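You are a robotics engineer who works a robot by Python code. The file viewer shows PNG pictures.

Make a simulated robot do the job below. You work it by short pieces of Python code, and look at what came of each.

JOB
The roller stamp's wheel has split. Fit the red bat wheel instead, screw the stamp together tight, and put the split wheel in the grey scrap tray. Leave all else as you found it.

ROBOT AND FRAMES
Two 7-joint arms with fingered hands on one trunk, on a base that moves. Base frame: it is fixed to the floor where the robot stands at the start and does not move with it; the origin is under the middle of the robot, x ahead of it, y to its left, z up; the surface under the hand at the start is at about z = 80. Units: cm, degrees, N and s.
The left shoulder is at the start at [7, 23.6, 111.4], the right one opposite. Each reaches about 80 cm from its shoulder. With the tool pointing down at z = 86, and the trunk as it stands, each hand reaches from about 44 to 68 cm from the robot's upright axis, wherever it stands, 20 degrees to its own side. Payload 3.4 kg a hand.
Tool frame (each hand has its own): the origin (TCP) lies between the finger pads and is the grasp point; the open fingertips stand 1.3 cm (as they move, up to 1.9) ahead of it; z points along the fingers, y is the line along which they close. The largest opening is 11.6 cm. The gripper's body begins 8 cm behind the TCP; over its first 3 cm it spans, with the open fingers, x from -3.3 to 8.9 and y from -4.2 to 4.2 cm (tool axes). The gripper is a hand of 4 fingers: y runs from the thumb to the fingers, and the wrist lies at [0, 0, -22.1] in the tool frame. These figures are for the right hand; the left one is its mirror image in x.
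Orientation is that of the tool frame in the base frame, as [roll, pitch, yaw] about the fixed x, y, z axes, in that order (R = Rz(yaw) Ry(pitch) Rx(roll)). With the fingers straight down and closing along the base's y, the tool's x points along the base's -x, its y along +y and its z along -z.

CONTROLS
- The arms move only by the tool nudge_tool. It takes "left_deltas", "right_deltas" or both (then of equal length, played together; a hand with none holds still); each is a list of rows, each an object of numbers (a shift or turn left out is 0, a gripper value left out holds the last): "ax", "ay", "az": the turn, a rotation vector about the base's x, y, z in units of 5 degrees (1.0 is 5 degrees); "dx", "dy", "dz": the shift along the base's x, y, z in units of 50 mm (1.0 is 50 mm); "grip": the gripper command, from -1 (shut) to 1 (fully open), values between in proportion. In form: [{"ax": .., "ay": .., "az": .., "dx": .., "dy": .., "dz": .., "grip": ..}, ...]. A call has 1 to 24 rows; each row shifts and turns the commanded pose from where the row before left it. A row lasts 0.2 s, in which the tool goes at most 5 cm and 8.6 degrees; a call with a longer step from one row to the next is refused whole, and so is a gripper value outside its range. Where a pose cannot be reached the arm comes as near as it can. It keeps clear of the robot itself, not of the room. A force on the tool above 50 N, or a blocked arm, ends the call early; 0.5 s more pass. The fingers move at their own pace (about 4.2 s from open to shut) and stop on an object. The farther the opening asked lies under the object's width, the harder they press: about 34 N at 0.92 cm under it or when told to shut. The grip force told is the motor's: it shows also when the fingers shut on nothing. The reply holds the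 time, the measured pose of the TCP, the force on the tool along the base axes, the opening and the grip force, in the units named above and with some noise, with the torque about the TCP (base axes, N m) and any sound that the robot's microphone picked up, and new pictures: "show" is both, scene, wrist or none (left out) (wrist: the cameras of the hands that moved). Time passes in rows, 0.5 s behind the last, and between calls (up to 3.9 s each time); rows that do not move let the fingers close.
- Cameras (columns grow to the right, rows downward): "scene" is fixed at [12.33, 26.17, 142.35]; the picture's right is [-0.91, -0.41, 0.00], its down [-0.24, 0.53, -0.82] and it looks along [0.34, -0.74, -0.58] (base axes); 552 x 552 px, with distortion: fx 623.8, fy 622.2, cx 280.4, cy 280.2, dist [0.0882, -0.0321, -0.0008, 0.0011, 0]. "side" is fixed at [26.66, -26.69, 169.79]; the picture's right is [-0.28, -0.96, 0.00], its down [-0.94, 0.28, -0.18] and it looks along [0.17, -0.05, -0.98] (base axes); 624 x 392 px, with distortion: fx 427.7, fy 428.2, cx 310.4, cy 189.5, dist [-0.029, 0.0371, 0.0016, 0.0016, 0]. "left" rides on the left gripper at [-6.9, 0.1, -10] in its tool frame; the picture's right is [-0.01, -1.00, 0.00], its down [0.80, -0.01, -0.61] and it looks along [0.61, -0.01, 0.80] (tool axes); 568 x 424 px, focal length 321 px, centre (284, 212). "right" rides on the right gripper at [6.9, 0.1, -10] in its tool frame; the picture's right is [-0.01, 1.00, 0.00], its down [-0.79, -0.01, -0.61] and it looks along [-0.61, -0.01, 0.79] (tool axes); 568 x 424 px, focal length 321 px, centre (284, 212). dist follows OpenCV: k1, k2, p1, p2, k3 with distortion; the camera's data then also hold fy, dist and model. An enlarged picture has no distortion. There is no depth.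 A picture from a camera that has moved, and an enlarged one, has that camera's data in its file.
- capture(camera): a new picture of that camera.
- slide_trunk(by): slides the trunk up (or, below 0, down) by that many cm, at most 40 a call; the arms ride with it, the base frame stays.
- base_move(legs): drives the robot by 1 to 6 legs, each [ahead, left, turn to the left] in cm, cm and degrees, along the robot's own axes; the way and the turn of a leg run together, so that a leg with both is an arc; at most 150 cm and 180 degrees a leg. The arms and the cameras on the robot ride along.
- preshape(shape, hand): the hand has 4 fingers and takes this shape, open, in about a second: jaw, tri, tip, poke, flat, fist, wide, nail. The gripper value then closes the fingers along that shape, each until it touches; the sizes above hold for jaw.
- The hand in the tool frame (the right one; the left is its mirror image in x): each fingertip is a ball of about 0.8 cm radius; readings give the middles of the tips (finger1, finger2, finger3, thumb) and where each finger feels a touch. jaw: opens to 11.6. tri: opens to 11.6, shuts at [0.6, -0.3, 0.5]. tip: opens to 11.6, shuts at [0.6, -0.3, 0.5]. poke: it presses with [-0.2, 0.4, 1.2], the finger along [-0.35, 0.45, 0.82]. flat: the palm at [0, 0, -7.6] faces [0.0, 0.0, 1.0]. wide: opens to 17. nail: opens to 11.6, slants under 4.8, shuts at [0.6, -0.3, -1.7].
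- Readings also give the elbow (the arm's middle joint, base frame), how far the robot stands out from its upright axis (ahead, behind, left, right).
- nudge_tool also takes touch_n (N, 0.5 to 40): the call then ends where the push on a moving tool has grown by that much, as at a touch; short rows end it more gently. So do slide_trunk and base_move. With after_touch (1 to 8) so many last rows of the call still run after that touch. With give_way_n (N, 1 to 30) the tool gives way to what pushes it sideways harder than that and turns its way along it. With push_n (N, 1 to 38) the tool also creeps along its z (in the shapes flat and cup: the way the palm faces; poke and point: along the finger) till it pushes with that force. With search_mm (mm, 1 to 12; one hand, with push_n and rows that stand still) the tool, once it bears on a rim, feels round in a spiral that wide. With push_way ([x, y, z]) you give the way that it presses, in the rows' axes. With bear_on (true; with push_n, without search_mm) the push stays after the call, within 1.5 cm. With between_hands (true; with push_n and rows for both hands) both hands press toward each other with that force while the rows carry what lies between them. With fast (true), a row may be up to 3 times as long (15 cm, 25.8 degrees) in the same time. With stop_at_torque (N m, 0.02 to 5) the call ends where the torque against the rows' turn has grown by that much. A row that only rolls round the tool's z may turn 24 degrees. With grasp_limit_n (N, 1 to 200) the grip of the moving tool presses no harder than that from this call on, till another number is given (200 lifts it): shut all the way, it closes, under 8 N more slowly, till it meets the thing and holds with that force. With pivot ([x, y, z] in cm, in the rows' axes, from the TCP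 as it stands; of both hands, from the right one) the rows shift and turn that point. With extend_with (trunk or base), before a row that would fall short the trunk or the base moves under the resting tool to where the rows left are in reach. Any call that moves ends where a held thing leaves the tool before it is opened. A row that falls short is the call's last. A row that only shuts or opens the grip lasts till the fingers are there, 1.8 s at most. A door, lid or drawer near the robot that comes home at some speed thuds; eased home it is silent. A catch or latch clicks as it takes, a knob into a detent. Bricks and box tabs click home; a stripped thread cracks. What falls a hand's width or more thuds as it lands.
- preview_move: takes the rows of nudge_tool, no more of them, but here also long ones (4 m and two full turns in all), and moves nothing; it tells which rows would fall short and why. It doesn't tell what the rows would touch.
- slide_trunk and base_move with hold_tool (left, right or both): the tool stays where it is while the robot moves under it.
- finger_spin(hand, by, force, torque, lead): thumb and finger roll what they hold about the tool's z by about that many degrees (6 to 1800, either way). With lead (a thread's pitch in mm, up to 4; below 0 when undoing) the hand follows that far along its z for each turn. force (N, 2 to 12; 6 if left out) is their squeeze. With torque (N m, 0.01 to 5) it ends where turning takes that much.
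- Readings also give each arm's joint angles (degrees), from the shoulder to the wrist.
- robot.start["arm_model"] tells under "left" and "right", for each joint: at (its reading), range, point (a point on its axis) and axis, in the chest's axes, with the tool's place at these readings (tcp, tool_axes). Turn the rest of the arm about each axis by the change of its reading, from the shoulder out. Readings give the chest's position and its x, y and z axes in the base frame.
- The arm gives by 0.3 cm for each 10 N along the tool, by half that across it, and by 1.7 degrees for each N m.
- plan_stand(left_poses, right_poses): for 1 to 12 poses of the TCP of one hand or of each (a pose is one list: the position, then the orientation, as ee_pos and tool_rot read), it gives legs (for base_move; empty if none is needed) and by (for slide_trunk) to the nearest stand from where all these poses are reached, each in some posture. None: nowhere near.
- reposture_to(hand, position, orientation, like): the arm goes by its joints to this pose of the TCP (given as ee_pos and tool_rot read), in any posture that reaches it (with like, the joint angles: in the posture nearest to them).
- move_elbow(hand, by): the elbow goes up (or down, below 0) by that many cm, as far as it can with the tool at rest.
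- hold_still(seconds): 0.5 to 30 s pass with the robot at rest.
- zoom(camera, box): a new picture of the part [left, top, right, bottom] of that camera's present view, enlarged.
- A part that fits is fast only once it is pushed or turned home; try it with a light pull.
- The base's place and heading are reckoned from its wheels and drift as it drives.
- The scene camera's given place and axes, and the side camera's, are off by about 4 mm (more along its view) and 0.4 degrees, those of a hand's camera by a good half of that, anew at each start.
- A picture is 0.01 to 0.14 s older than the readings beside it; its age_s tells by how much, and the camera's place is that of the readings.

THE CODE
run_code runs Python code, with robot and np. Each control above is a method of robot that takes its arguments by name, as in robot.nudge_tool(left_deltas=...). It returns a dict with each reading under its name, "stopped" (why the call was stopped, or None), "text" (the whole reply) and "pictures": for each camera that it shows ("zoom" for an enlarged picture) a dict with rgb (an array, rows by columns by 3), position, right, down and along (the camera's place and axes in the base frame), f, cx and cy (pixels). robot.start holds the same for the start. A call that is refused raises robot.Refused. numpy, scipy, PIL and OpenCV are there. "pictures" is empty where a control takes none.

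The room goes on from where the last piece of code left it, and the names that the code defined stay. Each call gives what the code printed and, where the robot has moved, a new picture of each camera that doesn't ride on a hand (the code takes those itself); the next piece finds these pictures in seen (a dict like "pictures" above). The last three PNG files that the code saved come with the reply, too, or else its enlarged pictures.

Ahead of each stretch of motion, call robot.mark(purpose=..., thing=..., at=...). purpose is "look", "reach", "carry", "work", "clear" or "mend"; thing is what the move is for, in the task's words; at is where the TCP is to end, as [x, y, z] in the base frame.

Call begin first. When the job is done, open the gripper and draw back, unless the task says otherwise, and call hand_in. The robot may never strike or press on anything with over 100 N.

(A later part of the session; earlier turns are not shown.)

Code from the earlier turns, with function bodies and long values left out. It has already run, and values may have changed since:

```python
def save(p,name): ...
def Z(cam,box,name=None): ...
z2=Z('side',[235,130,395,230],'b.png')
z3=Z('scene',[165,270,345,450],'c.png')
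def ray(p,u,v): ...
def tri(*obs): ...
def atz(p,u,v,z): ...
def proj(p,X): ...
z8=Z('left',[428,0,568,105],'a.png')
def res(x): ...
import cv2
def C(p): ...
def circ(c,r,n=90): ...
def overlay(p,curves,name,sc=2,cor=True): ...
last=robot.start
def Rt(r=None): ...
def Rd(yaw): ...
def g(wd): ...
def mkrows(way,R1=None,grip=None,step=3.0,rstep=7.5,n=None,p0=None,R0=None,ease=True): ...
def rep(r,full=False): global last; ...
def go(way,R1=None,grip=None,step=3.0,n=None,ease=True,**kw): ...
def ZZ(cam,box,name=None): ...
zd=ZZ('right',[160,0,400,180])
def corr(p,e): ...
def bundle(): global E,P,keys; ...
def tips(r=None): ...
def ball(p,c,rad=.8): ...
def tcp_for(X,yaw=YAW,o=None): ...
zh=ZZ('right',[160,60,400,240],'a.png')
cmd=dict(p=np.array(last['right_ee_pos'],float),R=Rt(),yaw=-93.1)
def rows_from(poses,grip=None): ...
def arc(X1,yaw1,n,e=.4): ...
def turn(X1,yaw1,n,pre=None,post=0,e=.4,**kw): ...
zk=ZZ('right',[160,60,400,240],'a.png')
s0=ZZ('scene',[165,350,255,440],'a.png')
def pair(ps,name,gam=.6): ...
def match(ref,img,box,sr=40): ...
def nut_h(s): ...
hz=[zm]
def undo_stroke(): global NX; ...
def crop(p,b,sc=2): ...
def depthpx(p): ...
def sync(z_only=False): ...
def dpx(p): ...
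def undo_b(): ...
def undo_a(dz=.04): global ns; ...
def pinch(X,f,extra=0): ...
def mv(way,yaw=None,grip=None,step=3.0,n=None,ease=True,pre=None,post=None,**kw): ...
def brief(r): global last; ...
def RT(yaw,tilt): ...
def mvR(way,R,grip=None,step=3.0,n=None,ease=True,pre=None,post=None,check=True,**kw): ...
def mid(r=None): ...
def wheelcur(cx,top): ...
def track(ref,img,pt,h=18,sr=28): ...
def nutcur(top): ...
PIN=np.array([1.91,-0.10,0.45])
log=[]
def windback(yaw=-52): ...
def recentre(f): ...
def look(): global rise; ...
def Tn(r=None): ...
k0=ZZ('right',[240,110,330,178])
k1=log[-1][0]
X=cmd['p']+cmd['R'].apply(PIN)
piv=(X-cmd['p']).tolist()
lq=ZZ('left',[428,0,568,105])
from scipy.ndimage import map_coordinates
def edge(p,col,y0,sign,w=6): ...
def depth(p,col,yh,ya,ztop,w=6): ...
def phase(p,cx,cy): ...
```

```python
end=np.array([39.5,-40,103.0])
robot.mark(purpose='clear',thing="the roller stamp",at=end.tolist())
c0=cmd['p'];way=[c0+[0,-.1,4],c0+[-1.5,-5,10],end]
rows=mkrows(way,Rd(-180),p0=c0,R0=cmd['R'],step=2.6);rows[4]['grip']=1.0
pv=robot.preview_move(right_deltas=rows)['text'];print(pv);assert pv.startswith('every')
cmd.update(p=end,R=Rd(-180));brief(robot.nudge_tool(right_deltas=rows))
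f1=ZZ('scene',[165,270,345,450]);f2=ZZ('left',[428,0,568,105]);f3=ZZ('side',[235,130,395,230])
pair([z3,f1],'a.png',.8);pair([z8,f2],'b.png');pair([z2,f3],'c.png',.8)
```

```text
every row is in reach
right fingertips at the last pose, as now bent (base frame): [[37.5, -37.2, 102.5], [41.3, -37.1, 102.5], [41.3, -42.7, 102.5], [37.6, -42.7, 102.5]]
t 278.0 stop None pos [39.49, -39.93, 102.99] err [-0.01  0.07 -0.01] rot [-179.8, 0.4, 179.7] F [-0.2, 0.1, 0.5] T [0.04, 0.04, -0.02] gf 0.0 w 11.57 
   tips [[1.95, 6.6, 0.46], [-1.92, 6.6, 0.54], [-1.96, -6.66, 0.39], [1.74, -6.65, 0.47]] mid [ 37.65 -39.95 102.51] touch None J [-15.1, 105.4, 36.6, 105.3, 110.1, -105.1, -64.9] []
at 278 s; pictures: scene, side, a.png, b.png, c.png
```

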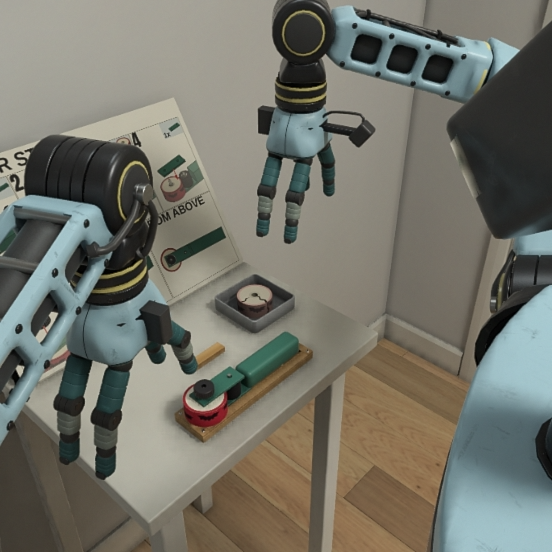

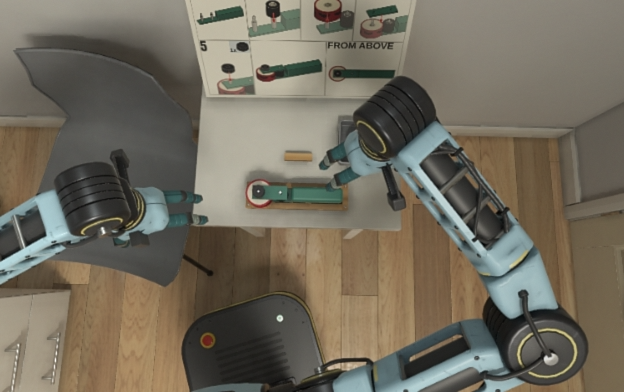

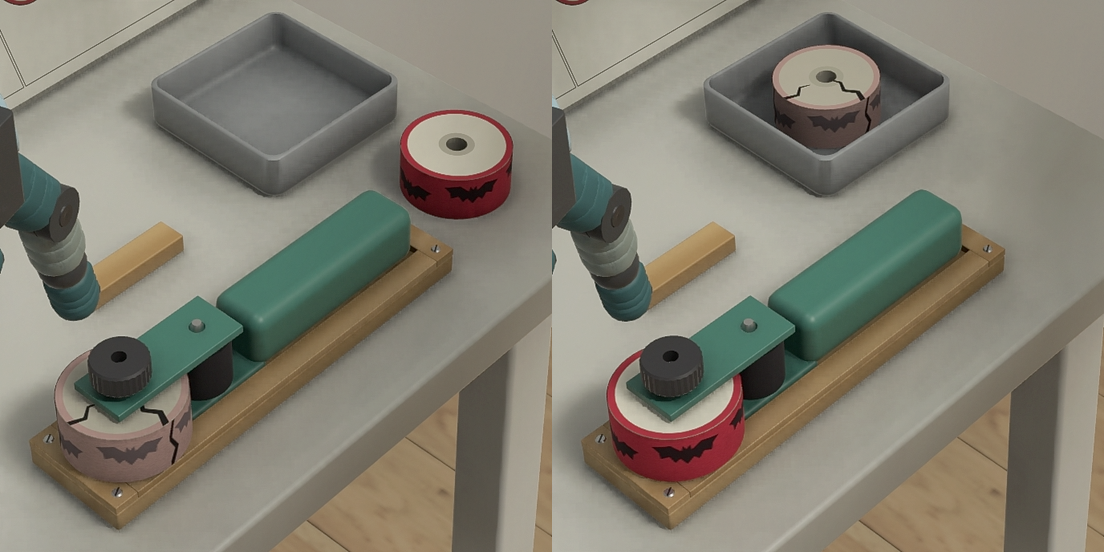

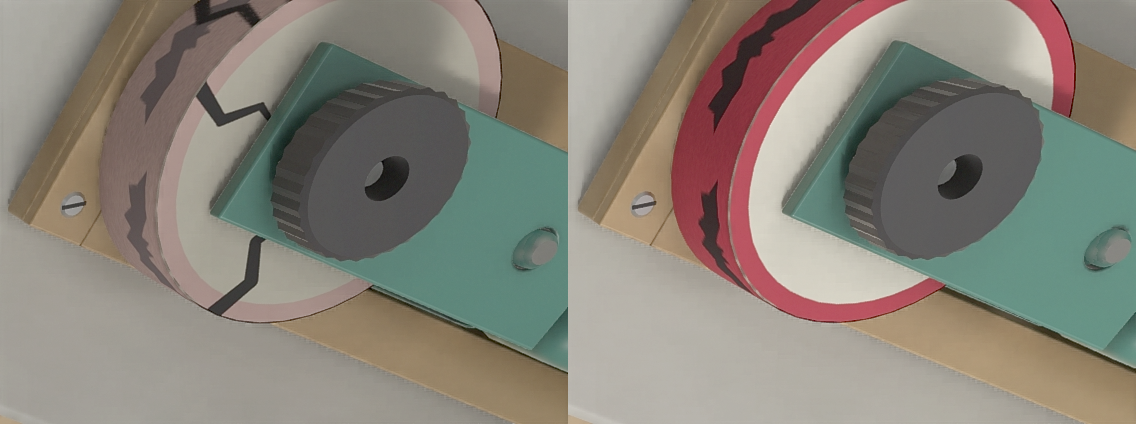

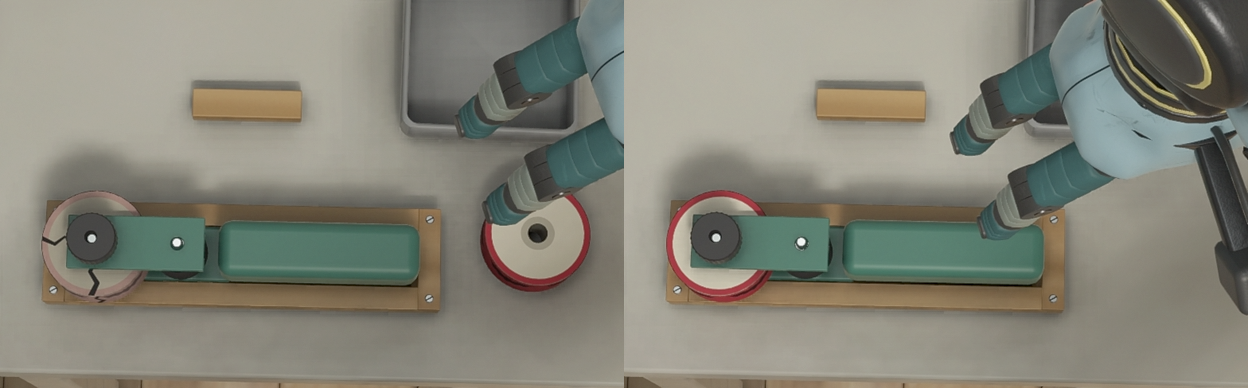

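Request:
hand_in()

```text
Handed in.
```

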